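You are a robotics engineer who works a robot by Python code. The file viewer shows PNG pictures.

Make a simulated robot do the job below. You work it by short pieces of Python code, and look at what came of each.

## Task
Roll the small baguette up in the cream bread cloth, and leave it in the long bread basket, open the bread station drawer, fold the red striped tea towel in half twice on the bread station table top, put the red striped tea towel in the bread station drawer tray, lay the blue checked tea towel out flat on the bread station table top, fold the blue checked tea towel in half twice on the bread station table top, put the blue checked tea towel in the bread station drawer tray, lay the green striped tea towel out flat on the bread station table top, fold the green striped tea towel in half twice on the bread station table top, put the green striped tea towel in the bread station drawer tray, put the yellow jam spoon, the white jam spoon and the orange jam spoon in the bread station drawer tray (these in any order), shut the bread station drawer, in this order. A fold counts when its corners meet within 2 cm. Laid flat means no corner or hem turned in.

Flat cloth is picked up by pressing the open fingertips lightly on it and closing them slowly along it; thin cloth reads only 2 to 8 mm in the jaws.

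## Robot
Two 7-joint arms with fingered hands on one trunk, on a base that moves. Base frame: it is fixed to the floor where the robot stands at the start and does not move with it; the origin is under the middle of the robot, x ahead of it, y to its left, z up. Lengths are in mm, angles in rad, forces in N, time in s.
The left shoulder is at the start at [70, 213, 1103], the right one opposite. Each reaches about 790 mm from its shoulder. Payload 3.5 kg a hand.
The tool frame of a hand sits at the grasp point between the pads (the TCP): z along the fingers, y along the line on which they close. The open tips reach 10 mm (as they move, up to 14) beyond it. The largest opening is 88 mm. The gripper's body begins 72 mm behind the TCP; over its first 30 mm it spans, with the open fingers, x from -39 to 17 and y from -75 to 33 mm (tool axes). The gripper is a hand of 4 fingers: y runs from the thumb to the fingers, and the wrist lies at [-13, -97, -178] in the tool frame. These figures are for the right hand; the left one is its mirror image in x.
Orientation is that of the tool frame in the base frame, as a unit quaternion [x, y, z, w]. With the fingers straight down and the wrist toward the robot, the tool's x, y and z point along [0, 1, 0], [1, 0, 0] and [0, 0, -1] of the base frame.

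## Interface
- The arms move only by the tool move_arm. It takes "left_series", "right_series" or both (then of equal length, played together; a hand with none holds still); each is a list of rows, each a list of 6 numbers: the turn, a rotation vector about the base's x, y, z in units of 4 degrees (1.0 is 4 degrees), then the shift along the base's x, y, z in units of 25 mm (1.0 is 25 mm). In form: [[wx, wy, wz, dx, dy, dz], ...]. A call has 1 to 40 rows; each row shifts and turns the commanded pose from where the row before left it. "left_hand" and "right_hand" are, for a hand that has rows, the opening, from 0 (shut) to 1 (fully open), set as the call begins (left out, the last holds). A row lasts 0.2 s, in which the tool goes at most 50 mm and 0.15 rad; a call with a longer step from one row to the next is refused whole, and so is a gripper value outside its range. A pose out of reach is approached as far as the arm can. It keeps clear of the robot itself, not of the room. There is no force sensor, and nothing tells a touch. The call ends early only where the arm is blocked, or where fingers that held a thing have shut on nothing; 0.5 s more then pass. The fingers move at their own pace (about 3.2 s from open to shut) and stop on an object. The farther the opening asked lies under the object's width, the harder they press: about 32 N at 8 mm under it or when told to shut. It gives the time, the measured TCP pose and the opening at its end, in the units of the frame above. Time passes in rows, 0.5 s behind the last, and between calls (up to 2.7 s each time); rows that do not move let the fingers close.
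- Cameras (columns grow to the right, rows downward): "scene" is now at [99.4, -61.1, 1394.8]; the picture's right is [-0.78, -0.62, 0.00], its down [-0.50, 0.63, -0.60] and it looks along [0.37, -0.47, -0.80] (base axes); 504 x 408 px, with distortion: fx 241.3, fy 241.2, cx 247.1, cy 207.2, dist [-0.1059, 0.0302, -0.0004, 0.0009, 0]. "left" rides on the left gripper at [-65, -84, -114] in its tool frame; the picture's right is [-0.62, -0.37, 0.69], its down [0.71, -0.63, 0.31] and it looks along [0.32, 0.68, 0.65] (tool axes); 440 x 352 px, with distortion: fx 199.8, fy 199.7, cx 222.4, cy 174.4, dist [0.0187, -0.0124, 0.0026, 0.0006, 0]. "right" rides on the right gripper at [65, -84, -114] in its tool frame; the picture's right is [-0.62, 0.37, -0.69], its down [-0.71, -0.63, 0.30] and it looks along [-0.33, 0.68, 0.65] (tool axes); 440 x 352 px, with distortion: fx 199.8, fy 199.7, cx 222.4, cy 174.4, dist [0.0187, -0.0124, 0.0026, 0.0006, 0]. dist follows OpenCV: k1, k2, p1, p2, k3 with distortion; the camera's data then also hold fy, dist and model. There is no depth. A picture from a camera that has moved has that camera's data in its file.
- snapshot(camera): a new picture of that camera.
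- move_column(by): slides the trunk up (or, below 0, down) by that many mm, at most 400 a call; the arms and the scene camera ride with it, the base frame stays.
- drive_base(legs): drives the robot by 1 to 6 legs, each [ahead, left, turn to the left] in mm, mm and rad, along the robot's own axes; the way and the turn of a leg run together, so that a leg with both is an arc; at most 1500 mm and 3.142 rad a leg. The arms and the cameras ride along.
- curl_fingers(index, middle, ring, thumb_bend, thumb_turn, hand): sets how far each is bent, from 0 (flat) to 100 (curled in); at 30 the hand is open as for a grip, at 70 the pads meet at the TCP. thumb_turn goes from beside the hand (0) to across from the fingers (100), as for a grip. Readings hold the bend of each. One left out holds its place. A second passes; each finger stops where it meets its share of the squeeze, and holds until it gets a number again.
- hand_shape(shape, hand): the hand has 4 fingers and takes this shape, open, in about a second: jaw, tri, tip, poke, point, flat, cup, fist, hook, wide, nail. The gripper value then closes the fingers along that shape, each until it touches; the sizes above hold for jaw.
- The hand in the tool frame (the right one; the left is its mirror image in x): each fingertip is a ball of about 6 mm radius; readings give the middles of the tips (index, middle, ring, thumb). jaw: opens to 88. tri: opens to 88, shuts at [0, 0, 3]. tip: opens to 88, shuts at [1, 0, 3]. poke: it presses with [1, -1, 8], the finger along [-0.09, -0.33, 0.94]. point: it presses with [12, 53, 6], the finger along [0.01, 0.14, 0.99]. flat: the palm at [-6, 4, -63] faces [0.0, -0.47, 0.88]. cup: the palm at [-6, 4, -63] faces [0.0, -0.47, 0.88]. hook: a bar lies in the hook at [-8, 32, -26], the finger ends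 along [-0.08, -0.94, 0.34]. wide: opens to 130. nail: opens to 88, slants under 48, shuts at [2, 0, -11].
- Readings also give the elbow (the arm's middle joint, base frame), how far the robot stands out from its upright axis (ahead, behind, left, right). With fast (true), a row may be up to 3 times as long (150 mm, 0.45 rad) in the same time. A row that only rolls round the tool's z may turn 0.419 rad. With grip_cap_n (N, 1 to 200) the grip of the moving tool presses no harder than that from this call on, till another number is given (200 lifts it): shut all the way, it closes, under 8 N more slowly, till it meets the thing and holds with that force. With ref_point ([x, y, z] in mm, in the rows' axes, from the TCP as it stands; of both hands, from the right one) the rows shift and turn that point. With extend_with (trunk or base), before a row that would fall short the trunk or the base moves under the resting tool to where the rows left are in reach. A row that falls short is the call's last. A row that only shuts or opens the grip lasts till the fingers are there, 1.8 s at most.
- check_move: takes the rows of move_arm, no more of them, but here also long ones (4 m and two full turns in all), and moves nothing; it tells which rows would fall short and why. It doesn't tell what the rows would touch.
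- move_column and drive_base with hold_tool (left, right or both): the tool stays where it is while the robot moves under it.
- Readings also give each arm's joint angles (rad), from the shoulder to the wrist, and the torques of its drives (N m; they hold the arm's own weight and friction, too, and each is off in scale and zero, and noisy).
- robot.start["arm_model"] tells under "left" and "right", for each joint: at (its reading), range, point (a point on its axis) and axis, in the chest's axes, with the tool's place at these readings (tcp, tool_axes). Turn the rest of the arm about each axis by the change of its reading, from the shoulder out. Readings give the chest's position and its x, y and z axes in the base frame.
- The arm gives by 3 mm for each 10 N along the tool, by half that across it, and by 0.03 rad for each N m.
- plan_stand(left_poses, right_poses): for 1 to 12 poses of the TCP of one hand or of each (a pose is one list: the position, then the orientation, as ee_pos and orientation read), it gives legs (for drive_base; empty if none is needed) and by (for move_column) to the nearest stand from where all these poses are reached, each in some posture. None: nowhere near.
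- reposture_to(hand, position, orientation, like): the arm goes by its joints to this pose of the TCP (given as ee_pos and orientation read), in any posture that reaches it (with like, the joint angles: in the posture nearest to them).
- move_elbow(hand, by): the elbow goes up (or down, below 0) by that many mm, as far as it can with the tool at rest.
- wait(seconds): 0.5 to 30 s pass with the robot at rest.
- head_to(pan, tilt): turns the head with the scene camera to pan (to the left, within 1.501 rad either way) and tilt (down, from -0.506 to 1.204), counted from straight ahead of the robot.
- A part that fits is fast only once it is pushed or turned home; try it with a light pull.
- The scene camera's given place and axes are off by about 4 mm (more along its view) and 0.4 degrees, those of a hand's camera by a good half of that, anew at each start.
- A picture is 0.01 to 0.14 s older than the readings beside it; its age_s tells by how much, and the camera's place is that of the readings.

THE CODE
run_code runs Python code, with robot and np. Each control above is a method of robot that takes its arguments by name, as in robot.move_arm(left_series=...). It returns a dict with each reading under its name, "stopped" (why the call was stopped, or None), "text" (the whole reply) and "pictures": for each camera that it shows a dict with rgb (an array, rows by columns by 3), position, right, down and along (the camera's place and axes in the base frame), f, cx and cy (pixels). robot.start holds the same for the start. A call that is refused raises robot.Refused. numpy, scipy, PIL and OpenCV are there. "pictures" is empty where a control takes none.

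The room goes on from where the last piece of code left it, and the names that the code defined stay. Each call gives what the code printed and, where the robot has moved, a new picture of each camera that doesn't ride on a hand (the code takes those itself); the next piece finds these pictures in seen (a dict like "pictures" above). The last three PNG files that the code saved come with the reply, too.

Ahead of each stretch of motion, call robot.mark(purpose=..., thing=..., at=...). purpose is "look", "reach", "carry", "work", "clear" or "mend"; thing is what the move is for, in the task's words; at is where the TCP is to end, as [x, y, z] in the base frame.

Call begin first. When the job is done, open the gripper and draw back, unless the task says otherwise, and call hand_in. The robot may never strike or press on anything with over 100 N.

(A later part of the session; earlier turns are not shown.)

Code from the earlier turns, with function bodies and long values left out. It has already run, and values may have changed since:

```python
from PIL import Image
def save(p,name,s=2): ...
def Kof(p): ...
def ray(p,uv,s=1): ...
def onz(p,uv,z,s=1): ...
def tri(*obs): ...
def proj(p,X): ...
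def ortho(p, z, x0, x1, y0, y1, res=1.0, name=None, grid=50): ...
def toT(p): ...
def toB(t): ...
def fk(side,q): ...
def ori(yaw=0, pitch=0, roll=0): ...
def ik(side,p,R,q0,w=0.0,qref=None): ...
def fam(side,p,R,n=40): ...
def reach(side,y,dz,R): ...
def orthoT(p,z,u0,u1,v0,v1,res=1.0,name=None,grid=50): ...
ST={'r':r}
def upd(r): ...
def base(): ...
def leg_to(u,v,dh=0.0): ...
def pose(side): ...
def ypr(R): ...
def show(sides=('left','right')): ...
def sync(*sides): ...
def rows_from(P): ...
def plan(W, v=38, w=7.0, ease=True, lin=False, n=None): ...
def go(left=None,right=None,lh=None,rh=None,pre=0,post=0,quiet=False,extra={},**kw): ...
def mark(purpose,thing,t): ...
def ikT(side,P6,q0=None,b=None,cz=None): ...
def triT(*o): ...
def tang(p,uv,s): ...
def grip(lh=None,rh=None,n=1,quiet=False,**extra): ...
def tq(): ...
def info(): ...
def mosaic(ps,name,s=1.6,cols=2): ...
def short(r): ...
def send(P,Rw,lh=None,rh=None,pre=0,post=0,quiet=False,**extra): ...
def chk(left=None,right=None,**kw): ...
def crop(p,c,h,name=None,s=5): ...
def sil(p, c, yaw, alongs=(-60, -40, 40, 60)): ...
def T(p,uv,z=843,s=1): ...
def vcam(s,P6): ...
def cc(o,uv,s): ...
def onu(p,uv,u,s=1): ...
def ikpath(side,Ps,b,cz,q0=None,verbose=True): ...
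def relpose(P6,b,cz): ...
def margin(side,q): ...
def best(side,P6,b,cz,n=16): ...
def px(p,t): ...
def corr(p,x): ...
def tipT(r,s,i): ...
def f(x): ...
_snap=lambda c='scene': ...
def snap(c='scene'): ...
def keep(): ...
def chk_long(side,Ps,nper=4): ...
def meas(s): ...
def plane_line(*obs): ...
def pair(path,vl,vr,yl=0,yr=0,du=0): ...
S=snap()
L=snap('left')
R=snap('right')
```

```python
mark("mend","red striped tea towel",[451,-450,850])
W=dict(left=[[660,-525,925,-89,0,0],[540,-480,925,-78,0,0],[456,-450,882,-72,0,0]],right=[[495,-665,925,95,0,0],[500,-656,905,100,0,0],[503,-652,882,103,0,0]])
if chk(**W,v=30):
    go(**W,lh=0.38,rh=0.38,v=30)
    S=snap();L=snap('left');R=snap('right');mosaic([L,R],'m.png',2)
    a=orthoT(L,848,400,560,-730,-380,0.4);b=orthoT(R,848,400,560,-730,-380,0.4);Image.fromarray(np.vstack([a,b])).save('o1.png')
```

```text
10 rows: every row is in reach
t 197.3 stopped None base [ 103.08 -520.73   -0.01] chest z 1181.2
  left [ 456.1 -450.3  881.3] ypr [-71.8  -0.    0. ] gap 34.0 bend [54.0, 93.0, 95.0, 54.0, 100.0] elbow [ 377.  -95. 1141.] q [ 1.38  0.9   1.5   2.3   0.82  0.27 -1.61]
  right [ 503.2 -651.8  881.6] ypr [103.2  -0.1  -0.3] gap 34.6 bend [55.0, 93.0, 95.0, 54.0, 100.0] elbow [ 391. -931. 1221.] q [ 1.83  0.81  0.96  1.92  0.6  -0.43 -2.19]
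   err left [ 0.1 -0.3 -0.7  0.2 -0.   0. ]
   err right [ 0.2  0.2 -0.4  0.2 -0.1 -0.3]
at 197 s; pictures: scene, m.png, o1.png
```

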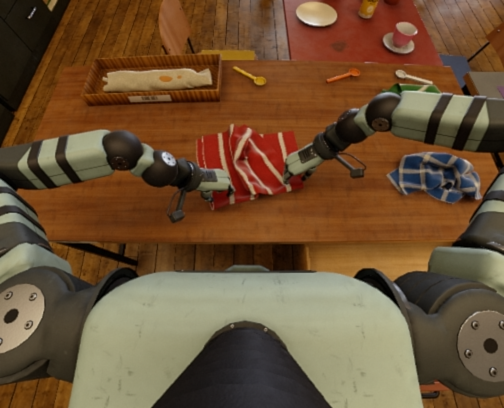

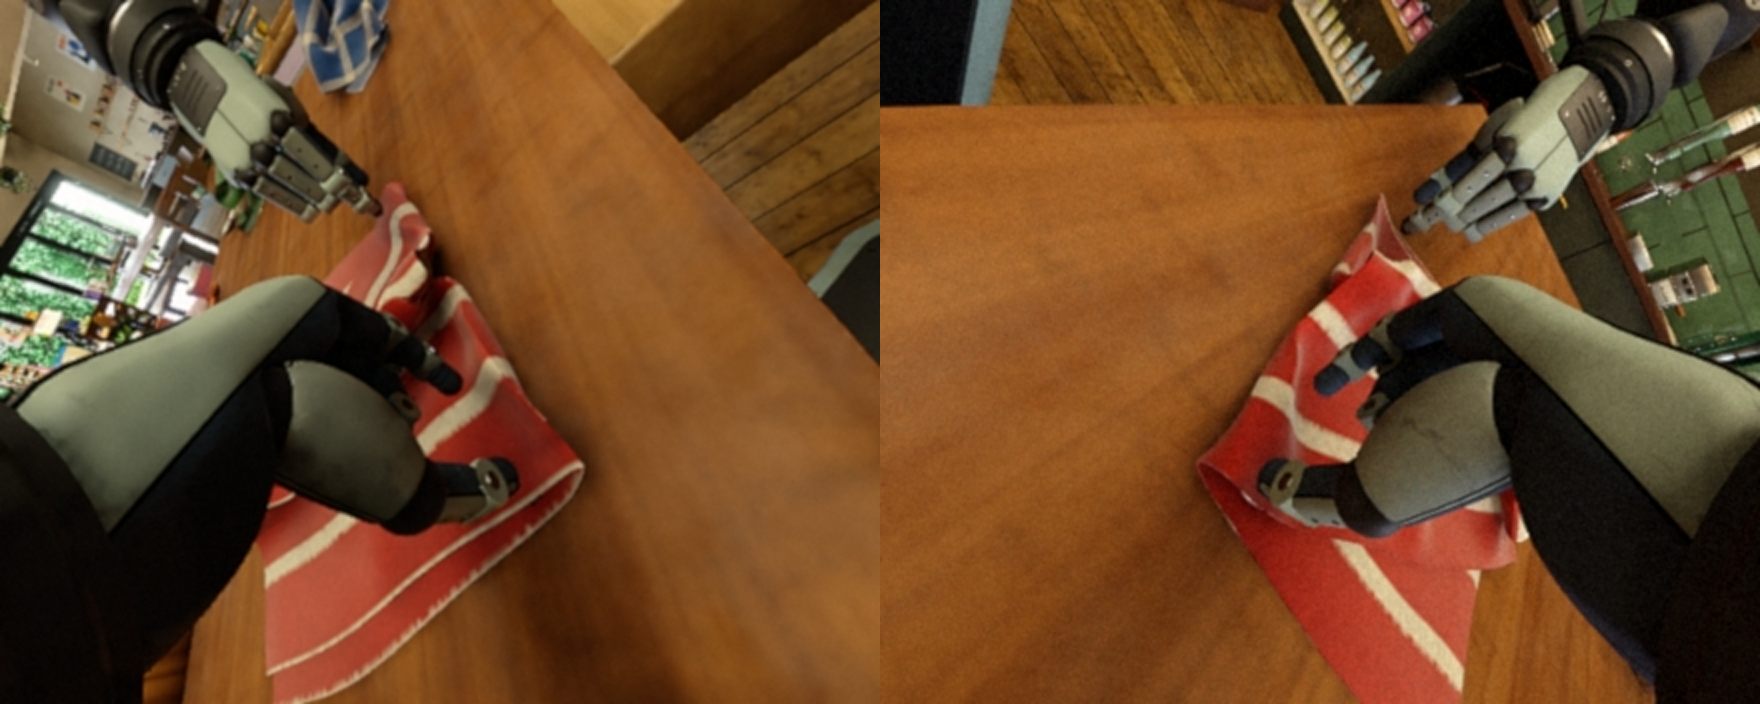

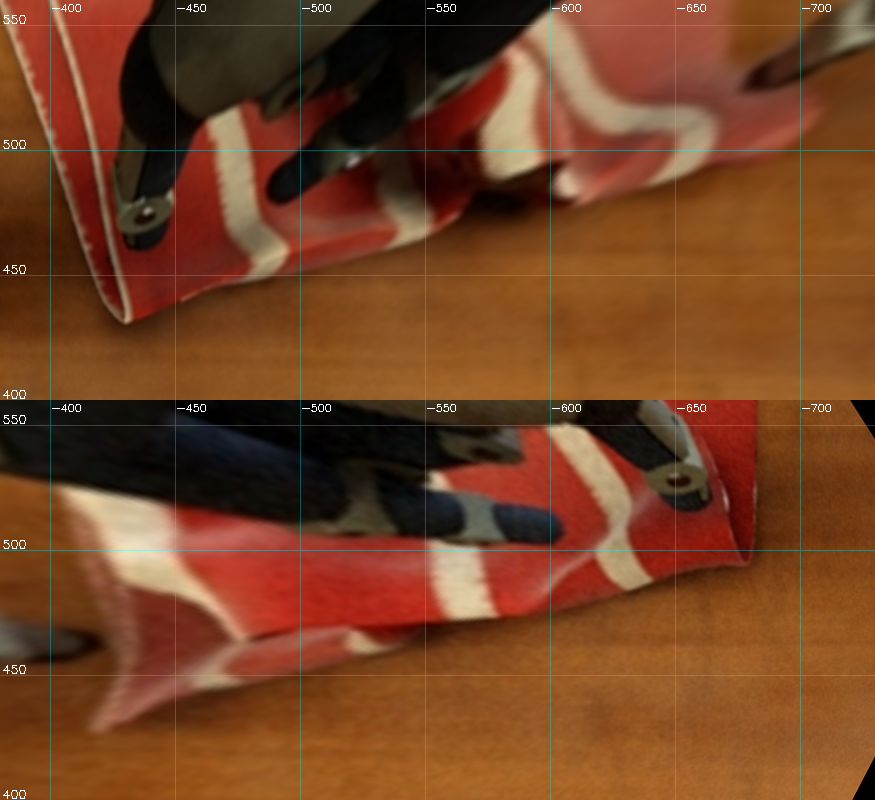

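```python
Ra,La,Sa=R,L,S
upd(robot.move_column(by=45)); upd(robot.drive_base(legs=[leg_to(35,-520)])); sync()
W=dict(left=[[455,-440,915,15,0,0]],right=[[520,-668,915,20,0,0]])
if chk(**W,v=30,w=8):
    go(**W,v=30,w=8)
S=snap();L=snap('left');R=snap('right');mosaic([L,R],'m.png',2)
orthoT(S,845,380,800,-780,-300,0.5,'o1.png');
```

```text
12 rows: every row is in reach
t 203.5 stopped None base [  35.7  -520.32    0.01] chest z 1227.6
  left [ 455.1 -439.9  915.1] ypr [14.7 -0.   0. ] gap 34.0 bend [54.0, 93.0, 95.0, 54.0, 100.0] elbow [ 398. -297. 1275.] q [1.78 0.11 1.04 2.14 1.47 0.58 0.77]
  right [ 520.7 -667.3  914.7] ypr [20.1 -0.1 -0.1] gap 34.6 bend [55.0, 93.0, 95.0, 54.0, 100.0] elbow [ 331. -929. 1243.] q [ 1.7   0.82  1.09  2.05  0.71  0.56 -0.88]
   err left [ 0.1  0.1  0.1 -0.3 -0.   0. ]
   err right [ 0.7  0.7 -0.3  0.1 -0.1 -0.1]
at 204 s; pictures: scene, m.png, o1.png
```

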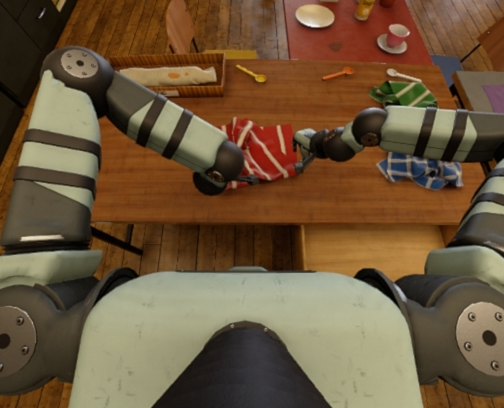

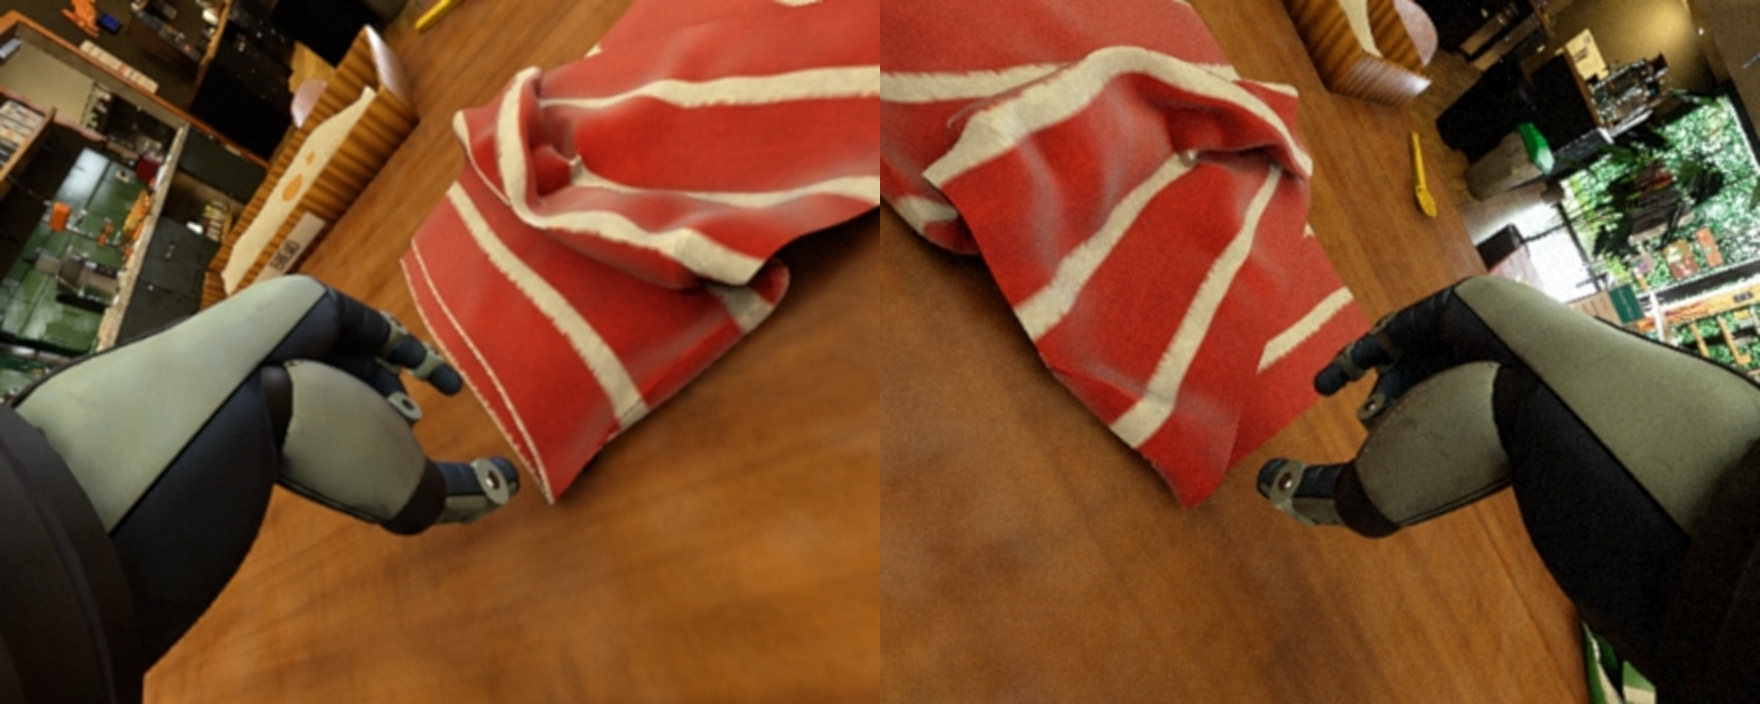

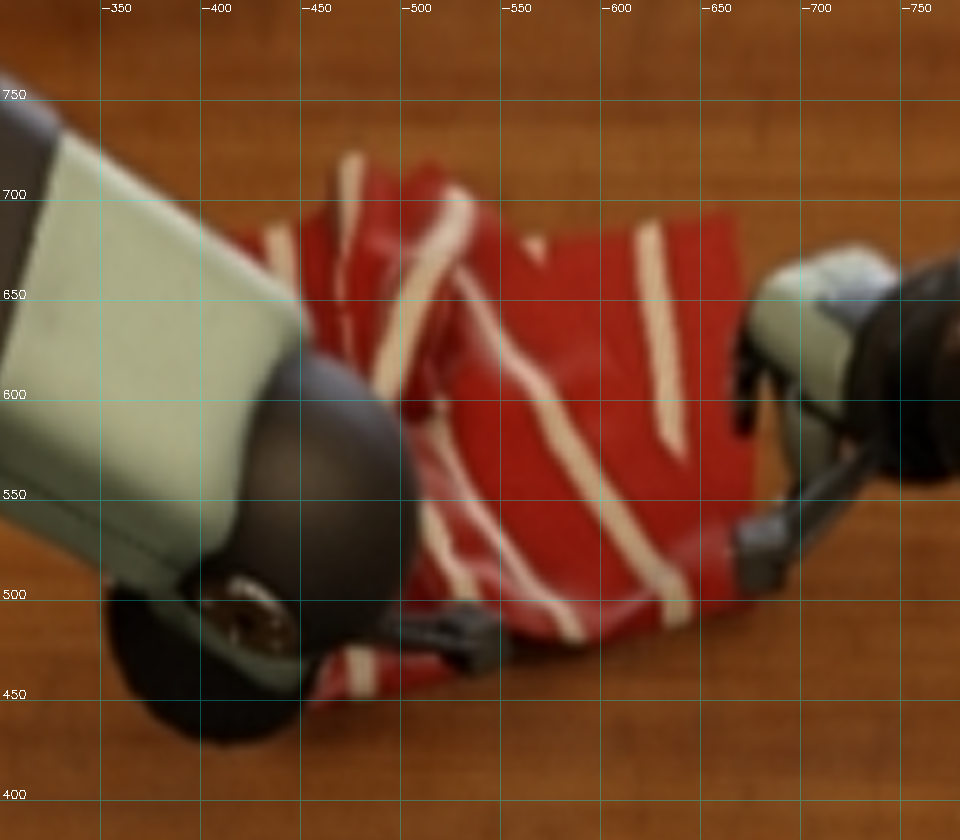

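```python
W=dict(left=[[448,-452,885,-62,0,0],[448,-453,866,-70,0,0],[448,-453,850,-70,0,0]],right=[[521,-656,885,24,0,0],[522,-655,866,25,0,0],[522,-655,848.5,25,0,0]])
if chk(**W,v=16,w=8):
    go(**W,v=16,w=8)
    grip(lh=0,rh=0,grip_cap_n=22)
    L7=snap('left');R7=snap('right')
    go(left=[[460,-440,900,-75,0,0]],right=[[515,-680,900,18,0,0]],v=18)
    L8=snap('left');R8=snap('right')
    mosaic([L7,R7,L8,R8],'m.png')
```

```text
14 rows: every row is in reach
t 206.8 stopped None base [  35.7  -520.32    0.01] chest z 1228.9
  left [ 447.6 -452.5  852.2] ypr [-70.1   0.4   0.2] gap 34.2 bend [54.0, 93.0, 95.0, 54.0, 100.0] elbow [ 363. -160. 1241.] q [ 1.7   0.58  0.74  1.95  0.16  0.14 -1.64]
  right [ 523.2 -653.1  851.3] ypr [25.2  0.1 -0.2] gap 34.6 bend [55.0, 93.0, 95.0, 54.0, 100.0] elbow [ 343. -914. 1207.] q [ 1.54  0.75  1.01  1.9   0.44  0.56 -1.12]
   err left [-0.4  0.5  2.2 -0.1  0.4  0.2]
   err right [ 1.2  1.9  2.8  0.2  0.1 -0.2]
t 209.7 stopped None base [  35.7  -520.32    0.01] chest z 1228.7
  left [ 447.5 -452.2  851.5] ypr [-70.1   0.2   0.1] gap 8.0 bend [68.0, 99.0, 100.0, 72.0, 100.0] elbow [ 363. -160. 1241.] q [ 1.7   0.58  0.74  1.95  0.16  0.14 -1.64]
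  right [ 522.7 -653.1  851.3] ypr [25.3  0.1 -0.2] gap 0.0 bend [72.0, 96.0, 98.0, 65.0, 100.0] elbow [ 343. -914. 1207.] q [ 1.55  0.75  1.01  1.9   0.44  0.56 -1.12]
   tips [[-0.9, 9.0, 2.1], [7.3, -3.6, -48.2], [20.5, -5.7, -52.4], [1.3, -2.2, 1.5]] err [-0.5  0.8  1.5 -0.1  0.2  0.1]
   tips [[1.4, -1.5, 1.8], [-6.5, -3.4, -44.3], [-20.4, -5.9, -49.3], [0.1, -12.5, 2.4]] err [ 0.7  1.9  2.8  0.3  0.1 -0.2]
t 211.1 stopped None base [  35.7  -520.32    0.01] chest z 1228.3
  left [ 459.8 -439.5  900.4] ypr [-75.3  -0.   -0.1] gap 7.8 bend [69.0, 100.0, 100.0, 72.0, 100.0] elbow [ 351. -149. 1281.] q [ 1.86  0.62  0.73  1.98  0.23 -0.03 -1.65]
  right [ 515.5 -678.6  899.7] ypr [17.9 -0.1  0.1] gap 0.0 bend [71.0, 100.0, 100.0, 66.0, 100.0] elbow [ 326. -934. 1239.] q [ 1.69  0.84  1.03  2.06  0.64  0.59 -0.9 ]
   err left [-0.2  0.5  0.4 -0.3 -0.  -0.1]
   err right [ 0.5  1.4 -0.3 -0.1 -0.1  0.1]
at 211 s; pictures: scene, m.png
```

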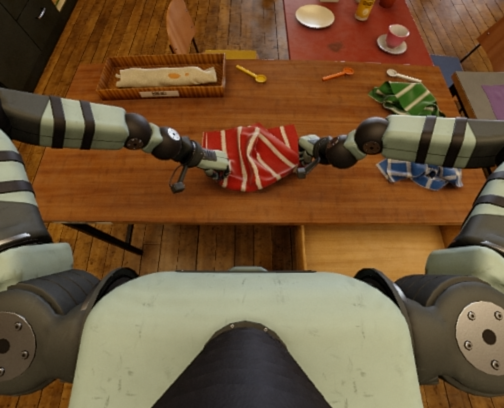

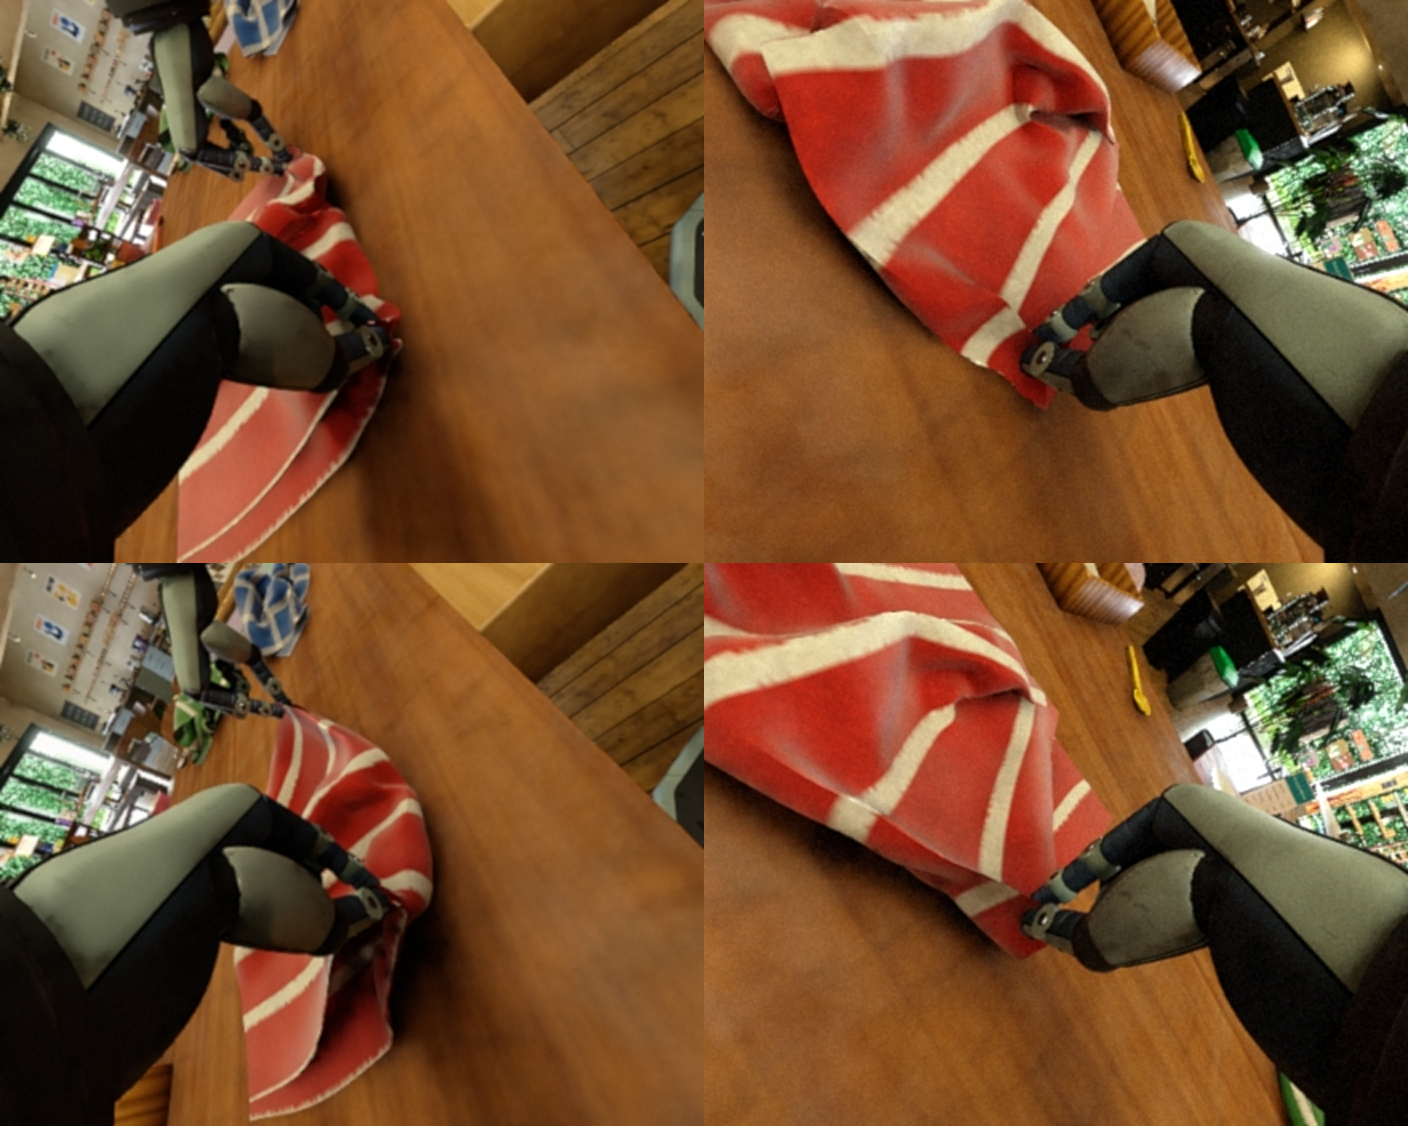

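```python
W=dict(left=[[500,-400,1000,-85,0,0],[520,-378,1125,-90,0,0]],right=[[525,-682,1000,6,0,0],[522,-670,1125,0,0,0]])
if chk(**W,v=28): go(**W,v=28)
S=snap();L=snap('left');R=snap('right');mosaic([L,R],'m.png',2); crop(S,(250,140),100,'c.png',5);
```

```text
10 rows: every row is in reach
t 214.6 stopped None base [  35.7  -520.32    0.01] chest z 1227.3
  left [ 519.5 -377.3 1124.5] ypr [-90.2   0.1  -0.3] gap 8.0 bend [69.0, 100.0, 100.0, 72.0, 100.0] elbow [ 292. -140. 1387.] q [ 2.36  0.67  0.79  1.68  0.5  -0.87 -1.76]
  right [ 522.8 -669.3 1124.4] ypr [ 0.   0.1 -0.1] gap 0.0 bend [71.0, 100.0, 100.0, 67.0, 100.0] elbow [ 298. -887. 1395.] q [ 2.34  0.64  1.16  2.11  1.23  0.09 -0.13]
   err left [-0.5  0.7 -0.5 -0.2  0.1 -0.3]
   err right [ 0.8  0.7 -0.6  0.   0.1 -0.1]
at 216 s; pictures: scene, m.png, c.png
```

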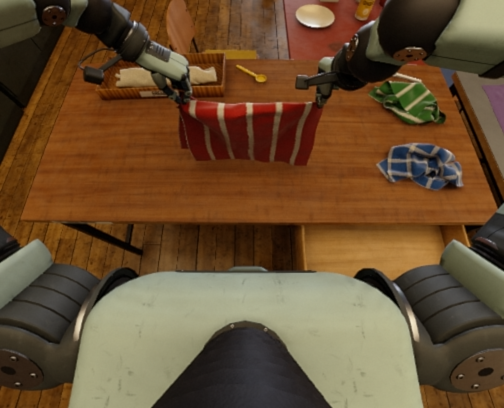

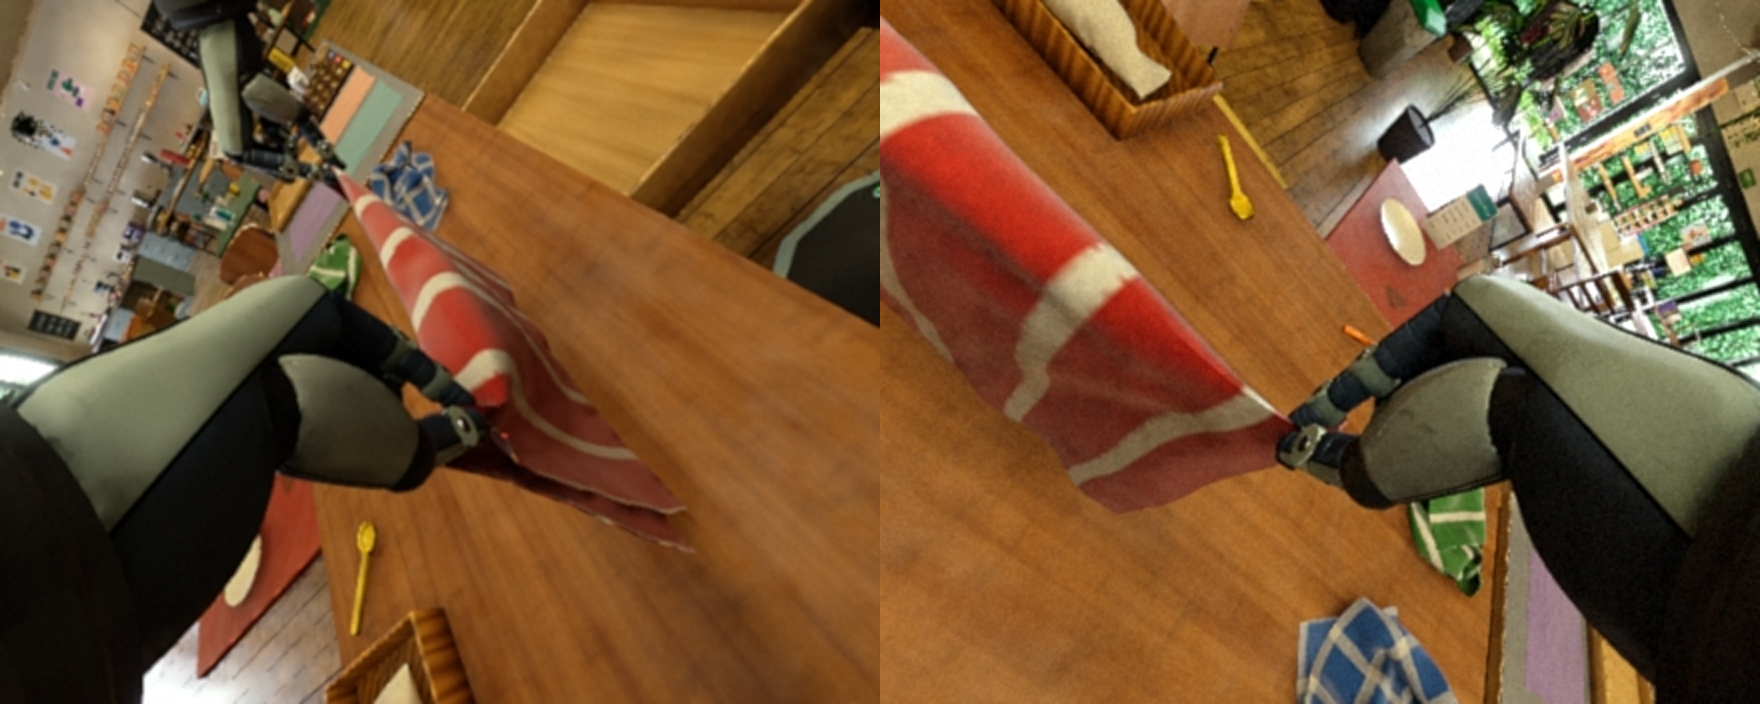

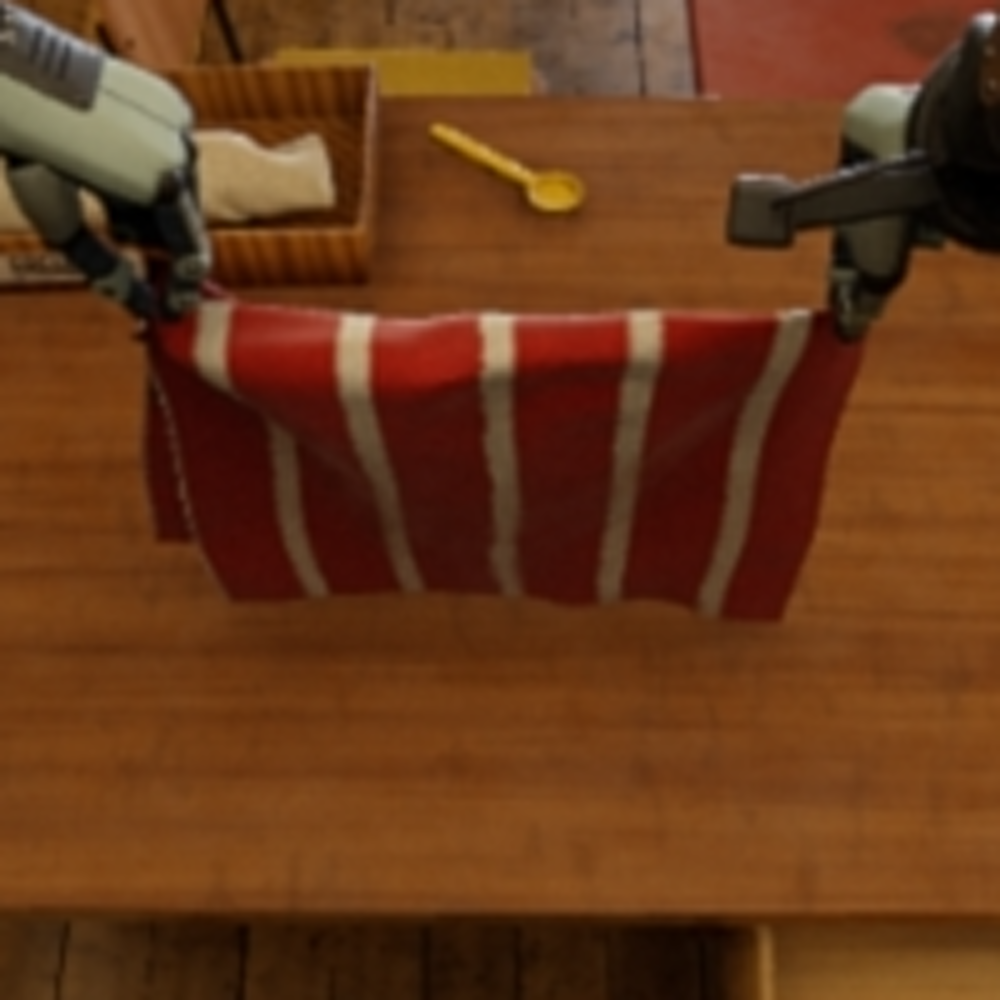

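```python
o=(150,40)
print('near-left',triT((S,cc(o,(232,601),5),1),(L,(687,510),2)),'far-left',triT((S,cc(o,(158,542),5),1),(L,(692,550),2)))
print('near-right',triT((S,cc(o,(783,619),5),1),(R,(240,513),2)))
crop(L,(260,170),90,'c.png',5);
```

```text
near-left (array([ 528.5, -362.5,  873.1]), [4.0, 4.0]) far-left (array([ 530.2, -332.8,  933.9]), [3.3, 3.3])
near-right (array([ 514.1, -696.1,  884.2]), [2.1, 2.1])
at 216 s; pictures: c.png
```

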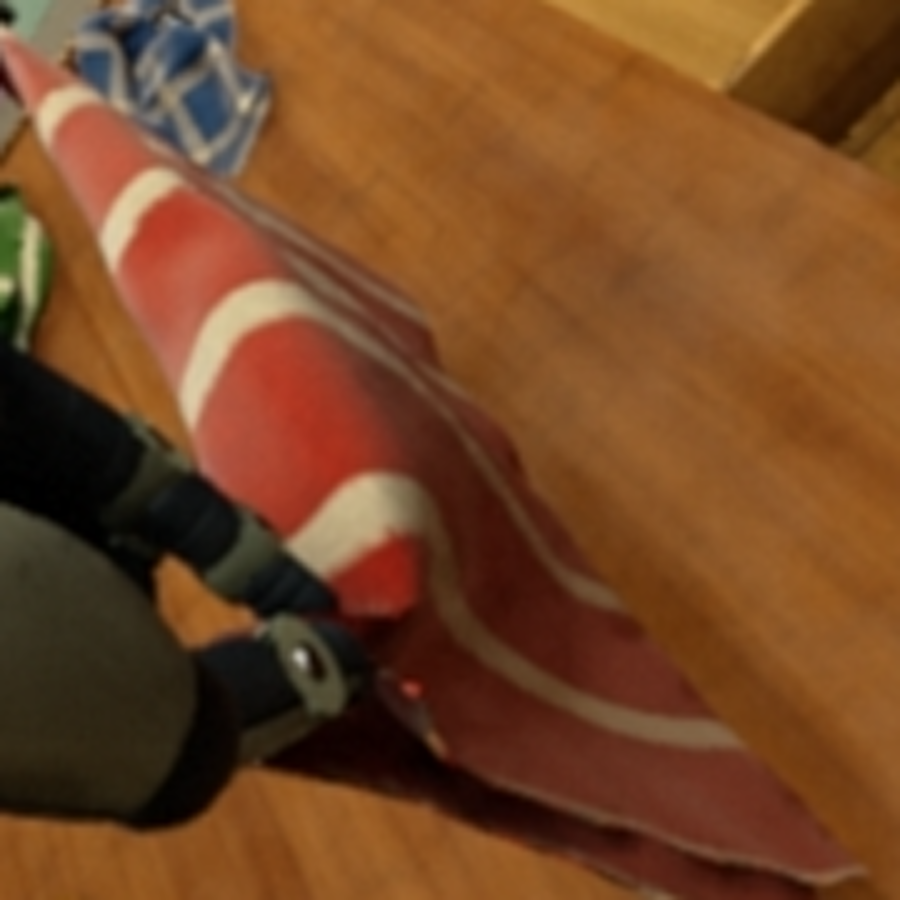

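```python
def pair2(path,vl,vr,yl,yr,du=0):
    return dict(left=[[u+du,vl,z,yl,0,0] for u,z,p in path],right=[[u,vr,z,yr,p,0] for u,z,p in path])
W1=pair2([(675,1112,0)],-378,-670,-90,0)
W2=pair2([(660,1084,0),(545,980,3),(440,890,10),(408,868,14)],-378,-670,-90,0)
ok=chk(left=W1['left']+W2['left'],right=W1['right']+W2['right'],v=25)
if ok:
    mark("work","red striped tea towel",W2['left'][-1])
    go(**W1,v=25,quiet=True)
    go(**W2,v=22)
    S=snap();L=snap('left');R=snap('right');mosaic([L,R],'m.png',2)
    orthoT(S,845,330,750,-780,-300,0.5,'o1.png');
```

```text
22 rows: right hand would fall short: row 21, 22 (row 21: the arm would meet the robot's body; short by 6.0 mm and 0.017 rad; another posture of the arm reaches the last pose; with extend_with the robot looks for a place from which the rows are in reach)
at 216 s; pictures: scene
```

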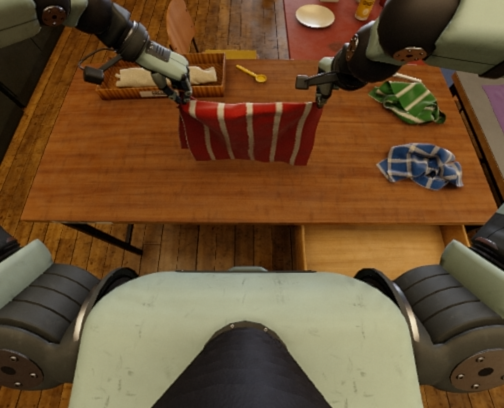

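```python
W1=pair2([(680,1112,0)],-398,-690,-90,0)
W2=pair2([(666,1084,0),(552,980,2),(448,890,5),(416,868,8)],-398,-690,-90,0)
ok=chk(left=W1['left']+W2['left'],right=W1['right']+W2['right'],v=25)
if ok:
    mark("work","red striped tea towel",W2['left'][-1])
    go(**W1,v=25,quiet=True)
    go(**W2,v=22)
    S=snap();L=snap('left');R=snap('right');mosaic([L,R],'m.png',2)
    orthoT(S,845,330,750,-780,-300,0.5,'o1.png');
```

```text
22 rows: every row is in reach
t 223.4 stopped None base [  35.7  -520.32    0.01] chest z 1228.6
  left [ 415.3 -397.2  868. ] ypr [-90.    0.1  -0.1] gap 8.0 bend [70.0, 100.0, 100.0, 72.0, 100.0] elbow [ 332. -118. 1257.] q [ 1.79  0.75  0.7   2.    0.26 -0.16 -2.01]
  right [ 416.9 -689.2  867.6] ypr [0.1 8.2 0.1] gap 0.0 bend [72.0, 100.0, 100.0, 67.0, 100.0] elbow [ 373. -866. 1209.] q [1.57 0.55 0.85 2.36 1.27 1.27 0.32]
   err left [-0.7  0.8  0.   0.   0.1 -0.1]
   err right [ 0.9  0.8 -0.4  0.1  0.2  0.1]
at 225 s; pictures: scene, m.png, o1.png
```

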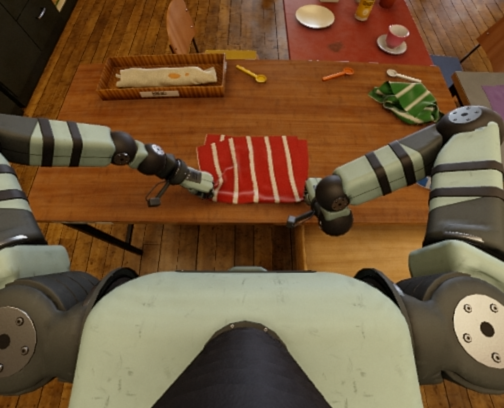

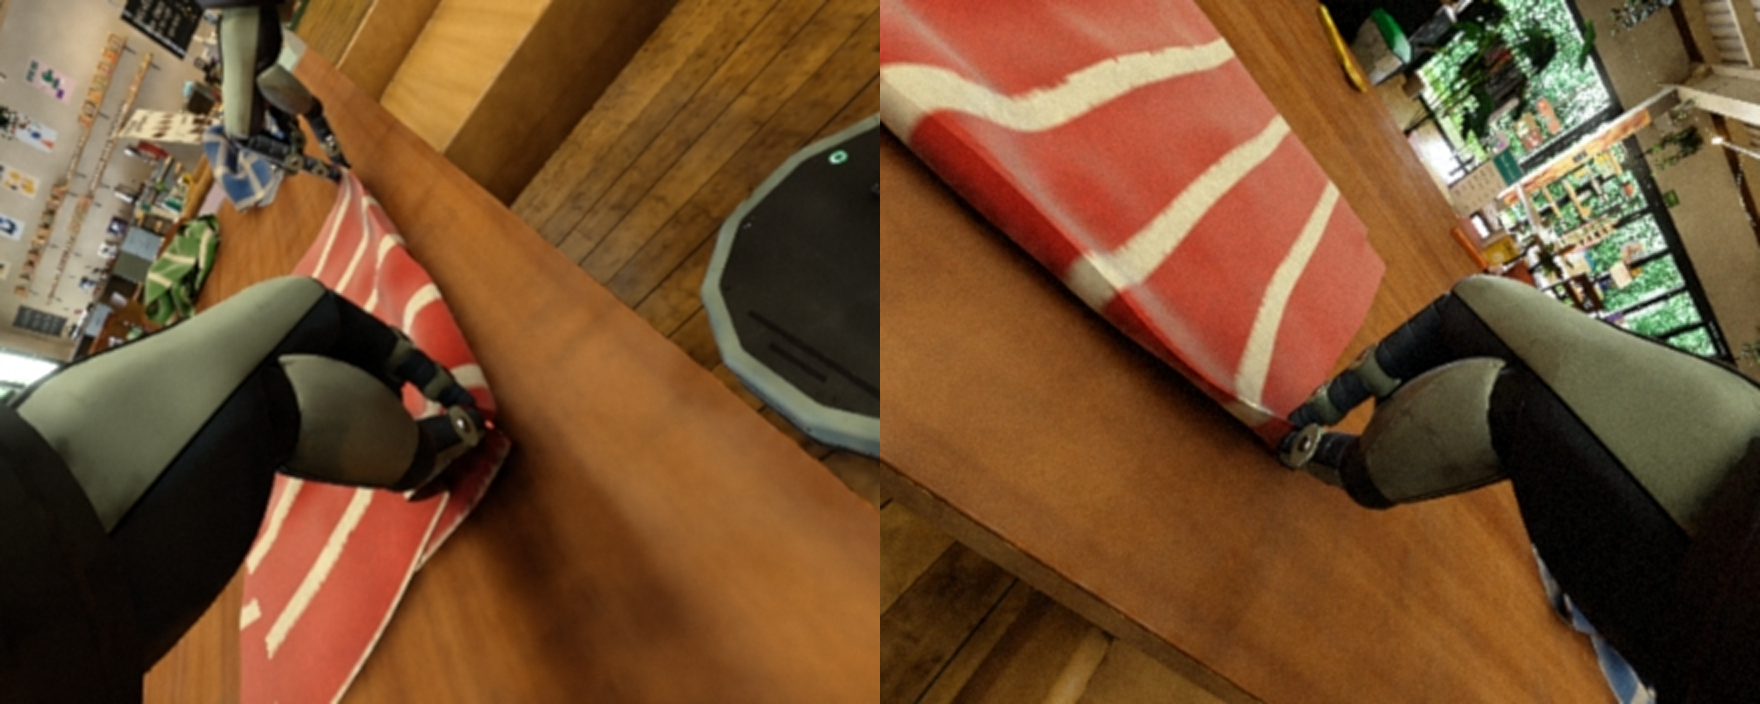

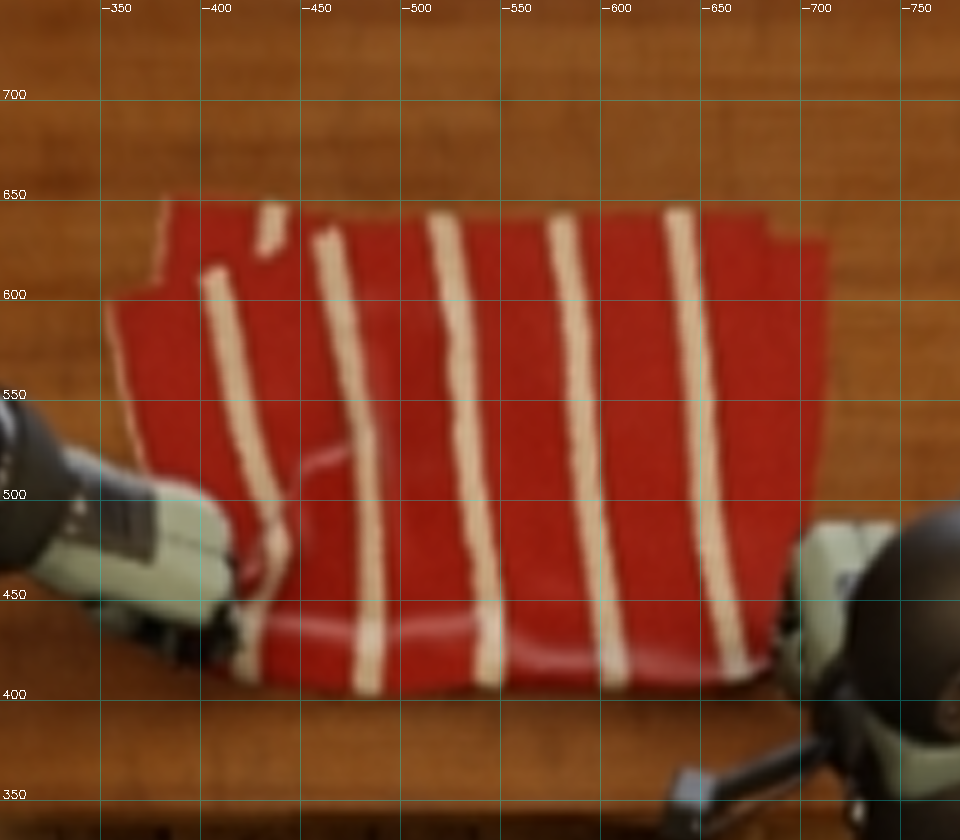

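```python
def release(lh=None,rh=None):
    grip(lh=lh,rh=rh,quiet=True)
    r=ST['r']; bad={s:g for s,g in (('left',lh),('right',rh)) if g is not None and abs(np.linalg.norm(np.array(r[s+'_fingertips'][0])-r[s+'_fingertips'][3])-12-88*g)>9}
    if bad:
        print('slow to open',bad,r['left_finger_gap'],r['right_finger_gap'])
        grip(lh=bad['left']+0.05 if 'left' in bad else None,rh=bad['right']+0.05 if 'right' in bad else None,quiet=True)
    r=ST['r']; print('gaps',r['left_finger_gap'],r['right_finger_gap'])
mark("mend","red striped tea towel",[585,-392,900])
release(0.38,0.38)
W=dict(left=[[416,-390,900,-90,0,0],[500,-370,920,-60,0,0],[570,-370,910,-30,0,0]],right=[[420,-695,897,0,6,0],[520,-700,920,5,0,0],[600,-690,910,10,0,0]])
if chk(**W,v=30): go(**W,v=30)
S=snap();L=snap('left');R=snap('right');mosaic([L,R],'m.png',2)
orthoT(S,845,330,750,-780,-300,0.5,'o1.png');
a=orthoT(L,845,530,700,-740,-320,0.5);b=orthoT(R,845,530,700,-740,-320,0.5);Image.fromarray(np.vstack([a,b])).save('o2.png')
```

```text
gaps 32.8 34.9
12 rows: every row is in reach
t 230.2 stopped None base [  35.7  -520.32    0.01] chest z 1227.9
  left [ 568.7 -369.8  909.6] ypr [-30.2   0.2  -0.2] gap 32.8 bend [54.0, 93.0, 95.0, 55.0, 100.0] elbow [ 342. -131. 1266.] q [ 1.81  0.7   0.88  1.81  0.43  0.26 -1.11]
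  right [ 600.6 -689.3  909.2] ypr [ 9.8 -0.1  0.1] gap 34.9 bend [54.0, 93.0, 95.0, 55.0, 100.0] elbow [ 357. -892. 1260.] q [ 1.77  0.65  0.96  1.73  0.63  0.41 -0.76]
   err left [-1.3  0.2 -0.4 -0.2  0.2 -0.2]
   err right [ 0.6  0.7 -0.8 -0.2 -0.1  0.1]
at 230 s; pictures: scene, m.png, o1.png, o2.png
```

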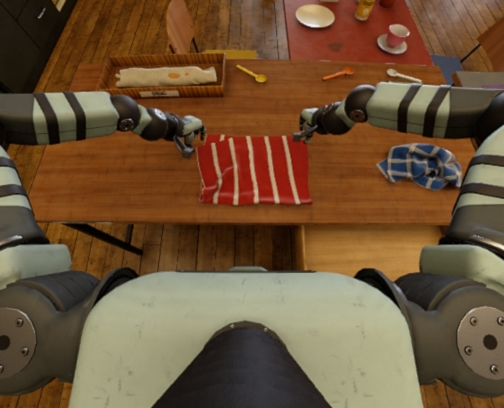

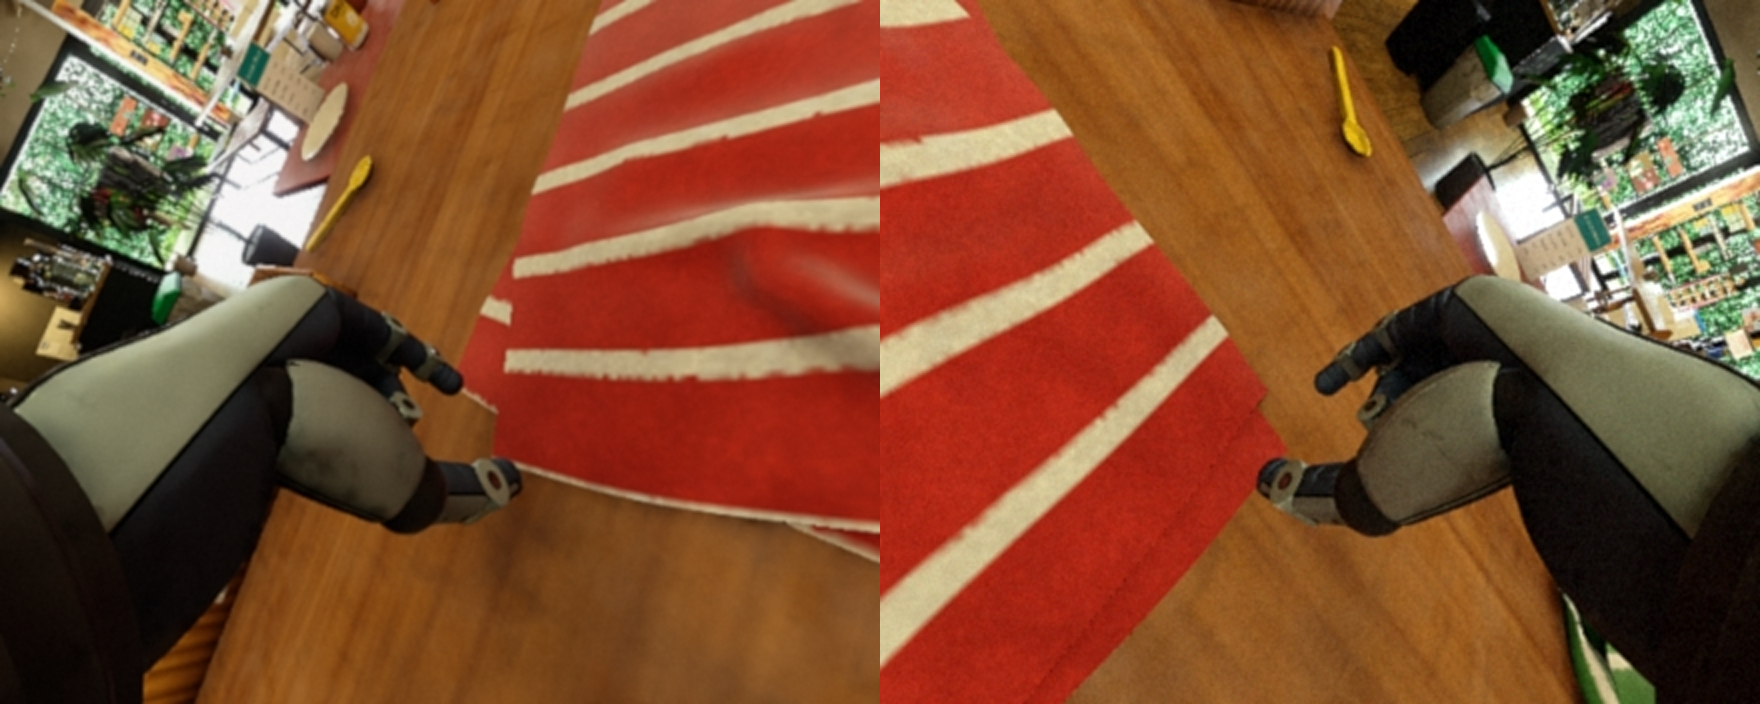

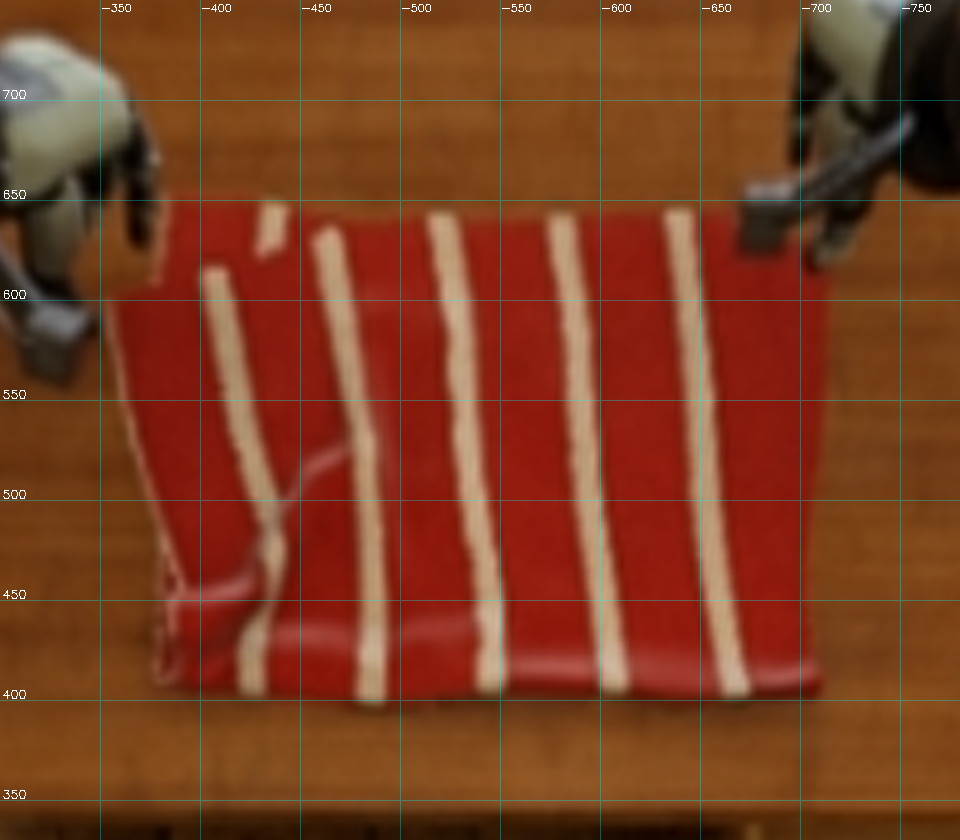

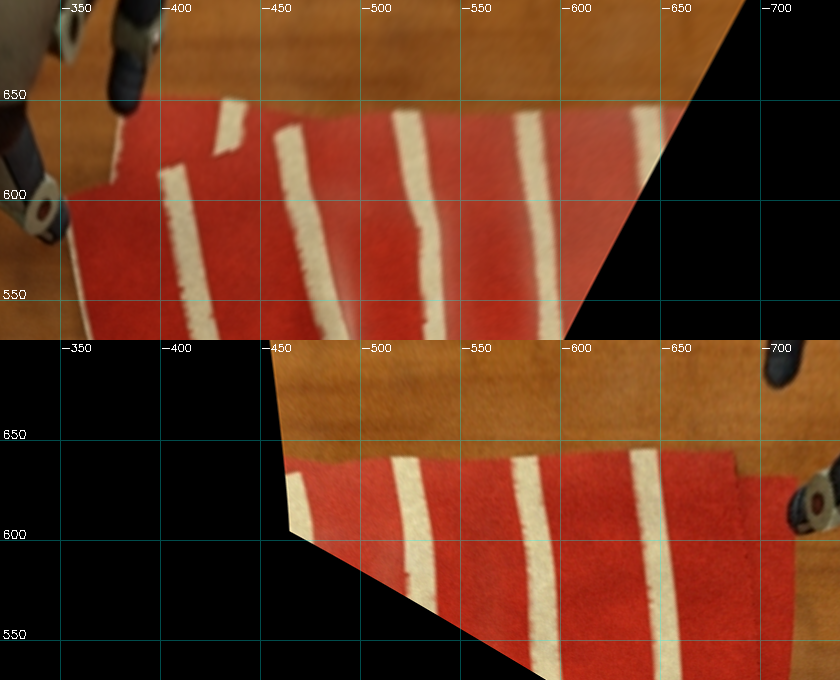

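```python
mark("mend","red striped tea towel",[625,-421,852])
go(left=[[583,-395,875,-15,0,0],[585,-398,851.5,-10,0,0]],right=[[611,-663,875,5,0,0],[612,-660,849.5,5,0,0]],lh=0.02,rh=0.02,v=14,pre=0,post=2)
go(left=[[626,-421,851.5,-20,0,0]],right=[[603,-685,849.5,0,0,0]],v=10)
S=snap();L=snap('left');R=snap('right');mosaic([L,R],'m.png',2)
orthoT(S,845,330,750,-780,-300,0.5,'o1.png');
a=orthoT(L,845,530,700,-740,-320,0.5);b=orthoT(R,845,530,700,-740,-320,0.5);Image.fromarray(np.vstack([a,b])).save('o2.png')
```

```text
t 232.5 stopped None base [  35.6  -520.34    0.01] chest z 1228.9
  left [ 583.8 -398.6  853.5] ypr [-10.   -0.   -0.3] gap 2.1 bend [69.0, 93.0, 95.0, 69.0, 100.0] elbow [ 378. -190. 1228.] q [ 1.63  0.48  0.92  1.66  0.55  0.52 -0.7 ]
  right [ 612.7 -659.4  850.4] ypr [ 5.1 -0.   0.2] gap 4.2 bend [72.0, 96.0, 97.0, 70.0, 100.0] elbow [ 382. -848. 1219.] q [ 1.59  0.49  0.97  1.54  0.58  0.49 -0.69]
   err left [-1.2 -0.6  2.  -0.  -0.  -0.3]
   err right [ 0.7  0.6  0.9  0.1 -0.   0.2]
t 234.2 stopped None base [  35.7  -520.32    0.01] chest z 1226.9
  left [ 624.6 -421.2  853.9] ypr [-19.9   0.1  -0.2] gap 0.6 bend [68.0, 93.0, 95.0, 70.0, 100.0] elbow [ 386. -213. 1221.] q [ 1.61  0.4   0.92  1.44  0.44  0.31 -0.91]
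  right [ 604.8 -683.7  851.3] ypr [0.3 0.1 0.2] gap 2.5 bend [71.0, 97.0, 98.0, 72.0, 100.0] elbow [ 374. -865. 1221.] q [ 1.61  0.55  0.96  1.6   0.62  0.54 -0.62]
   err left [-1.4 -0.2  2.4  0.1  0.1 -0.2]
   err right [1.8 1.3 1.8 0.3 0.1 0.2]
at 234 s; pictures: scene, m.png, o1.png, o2.png
```

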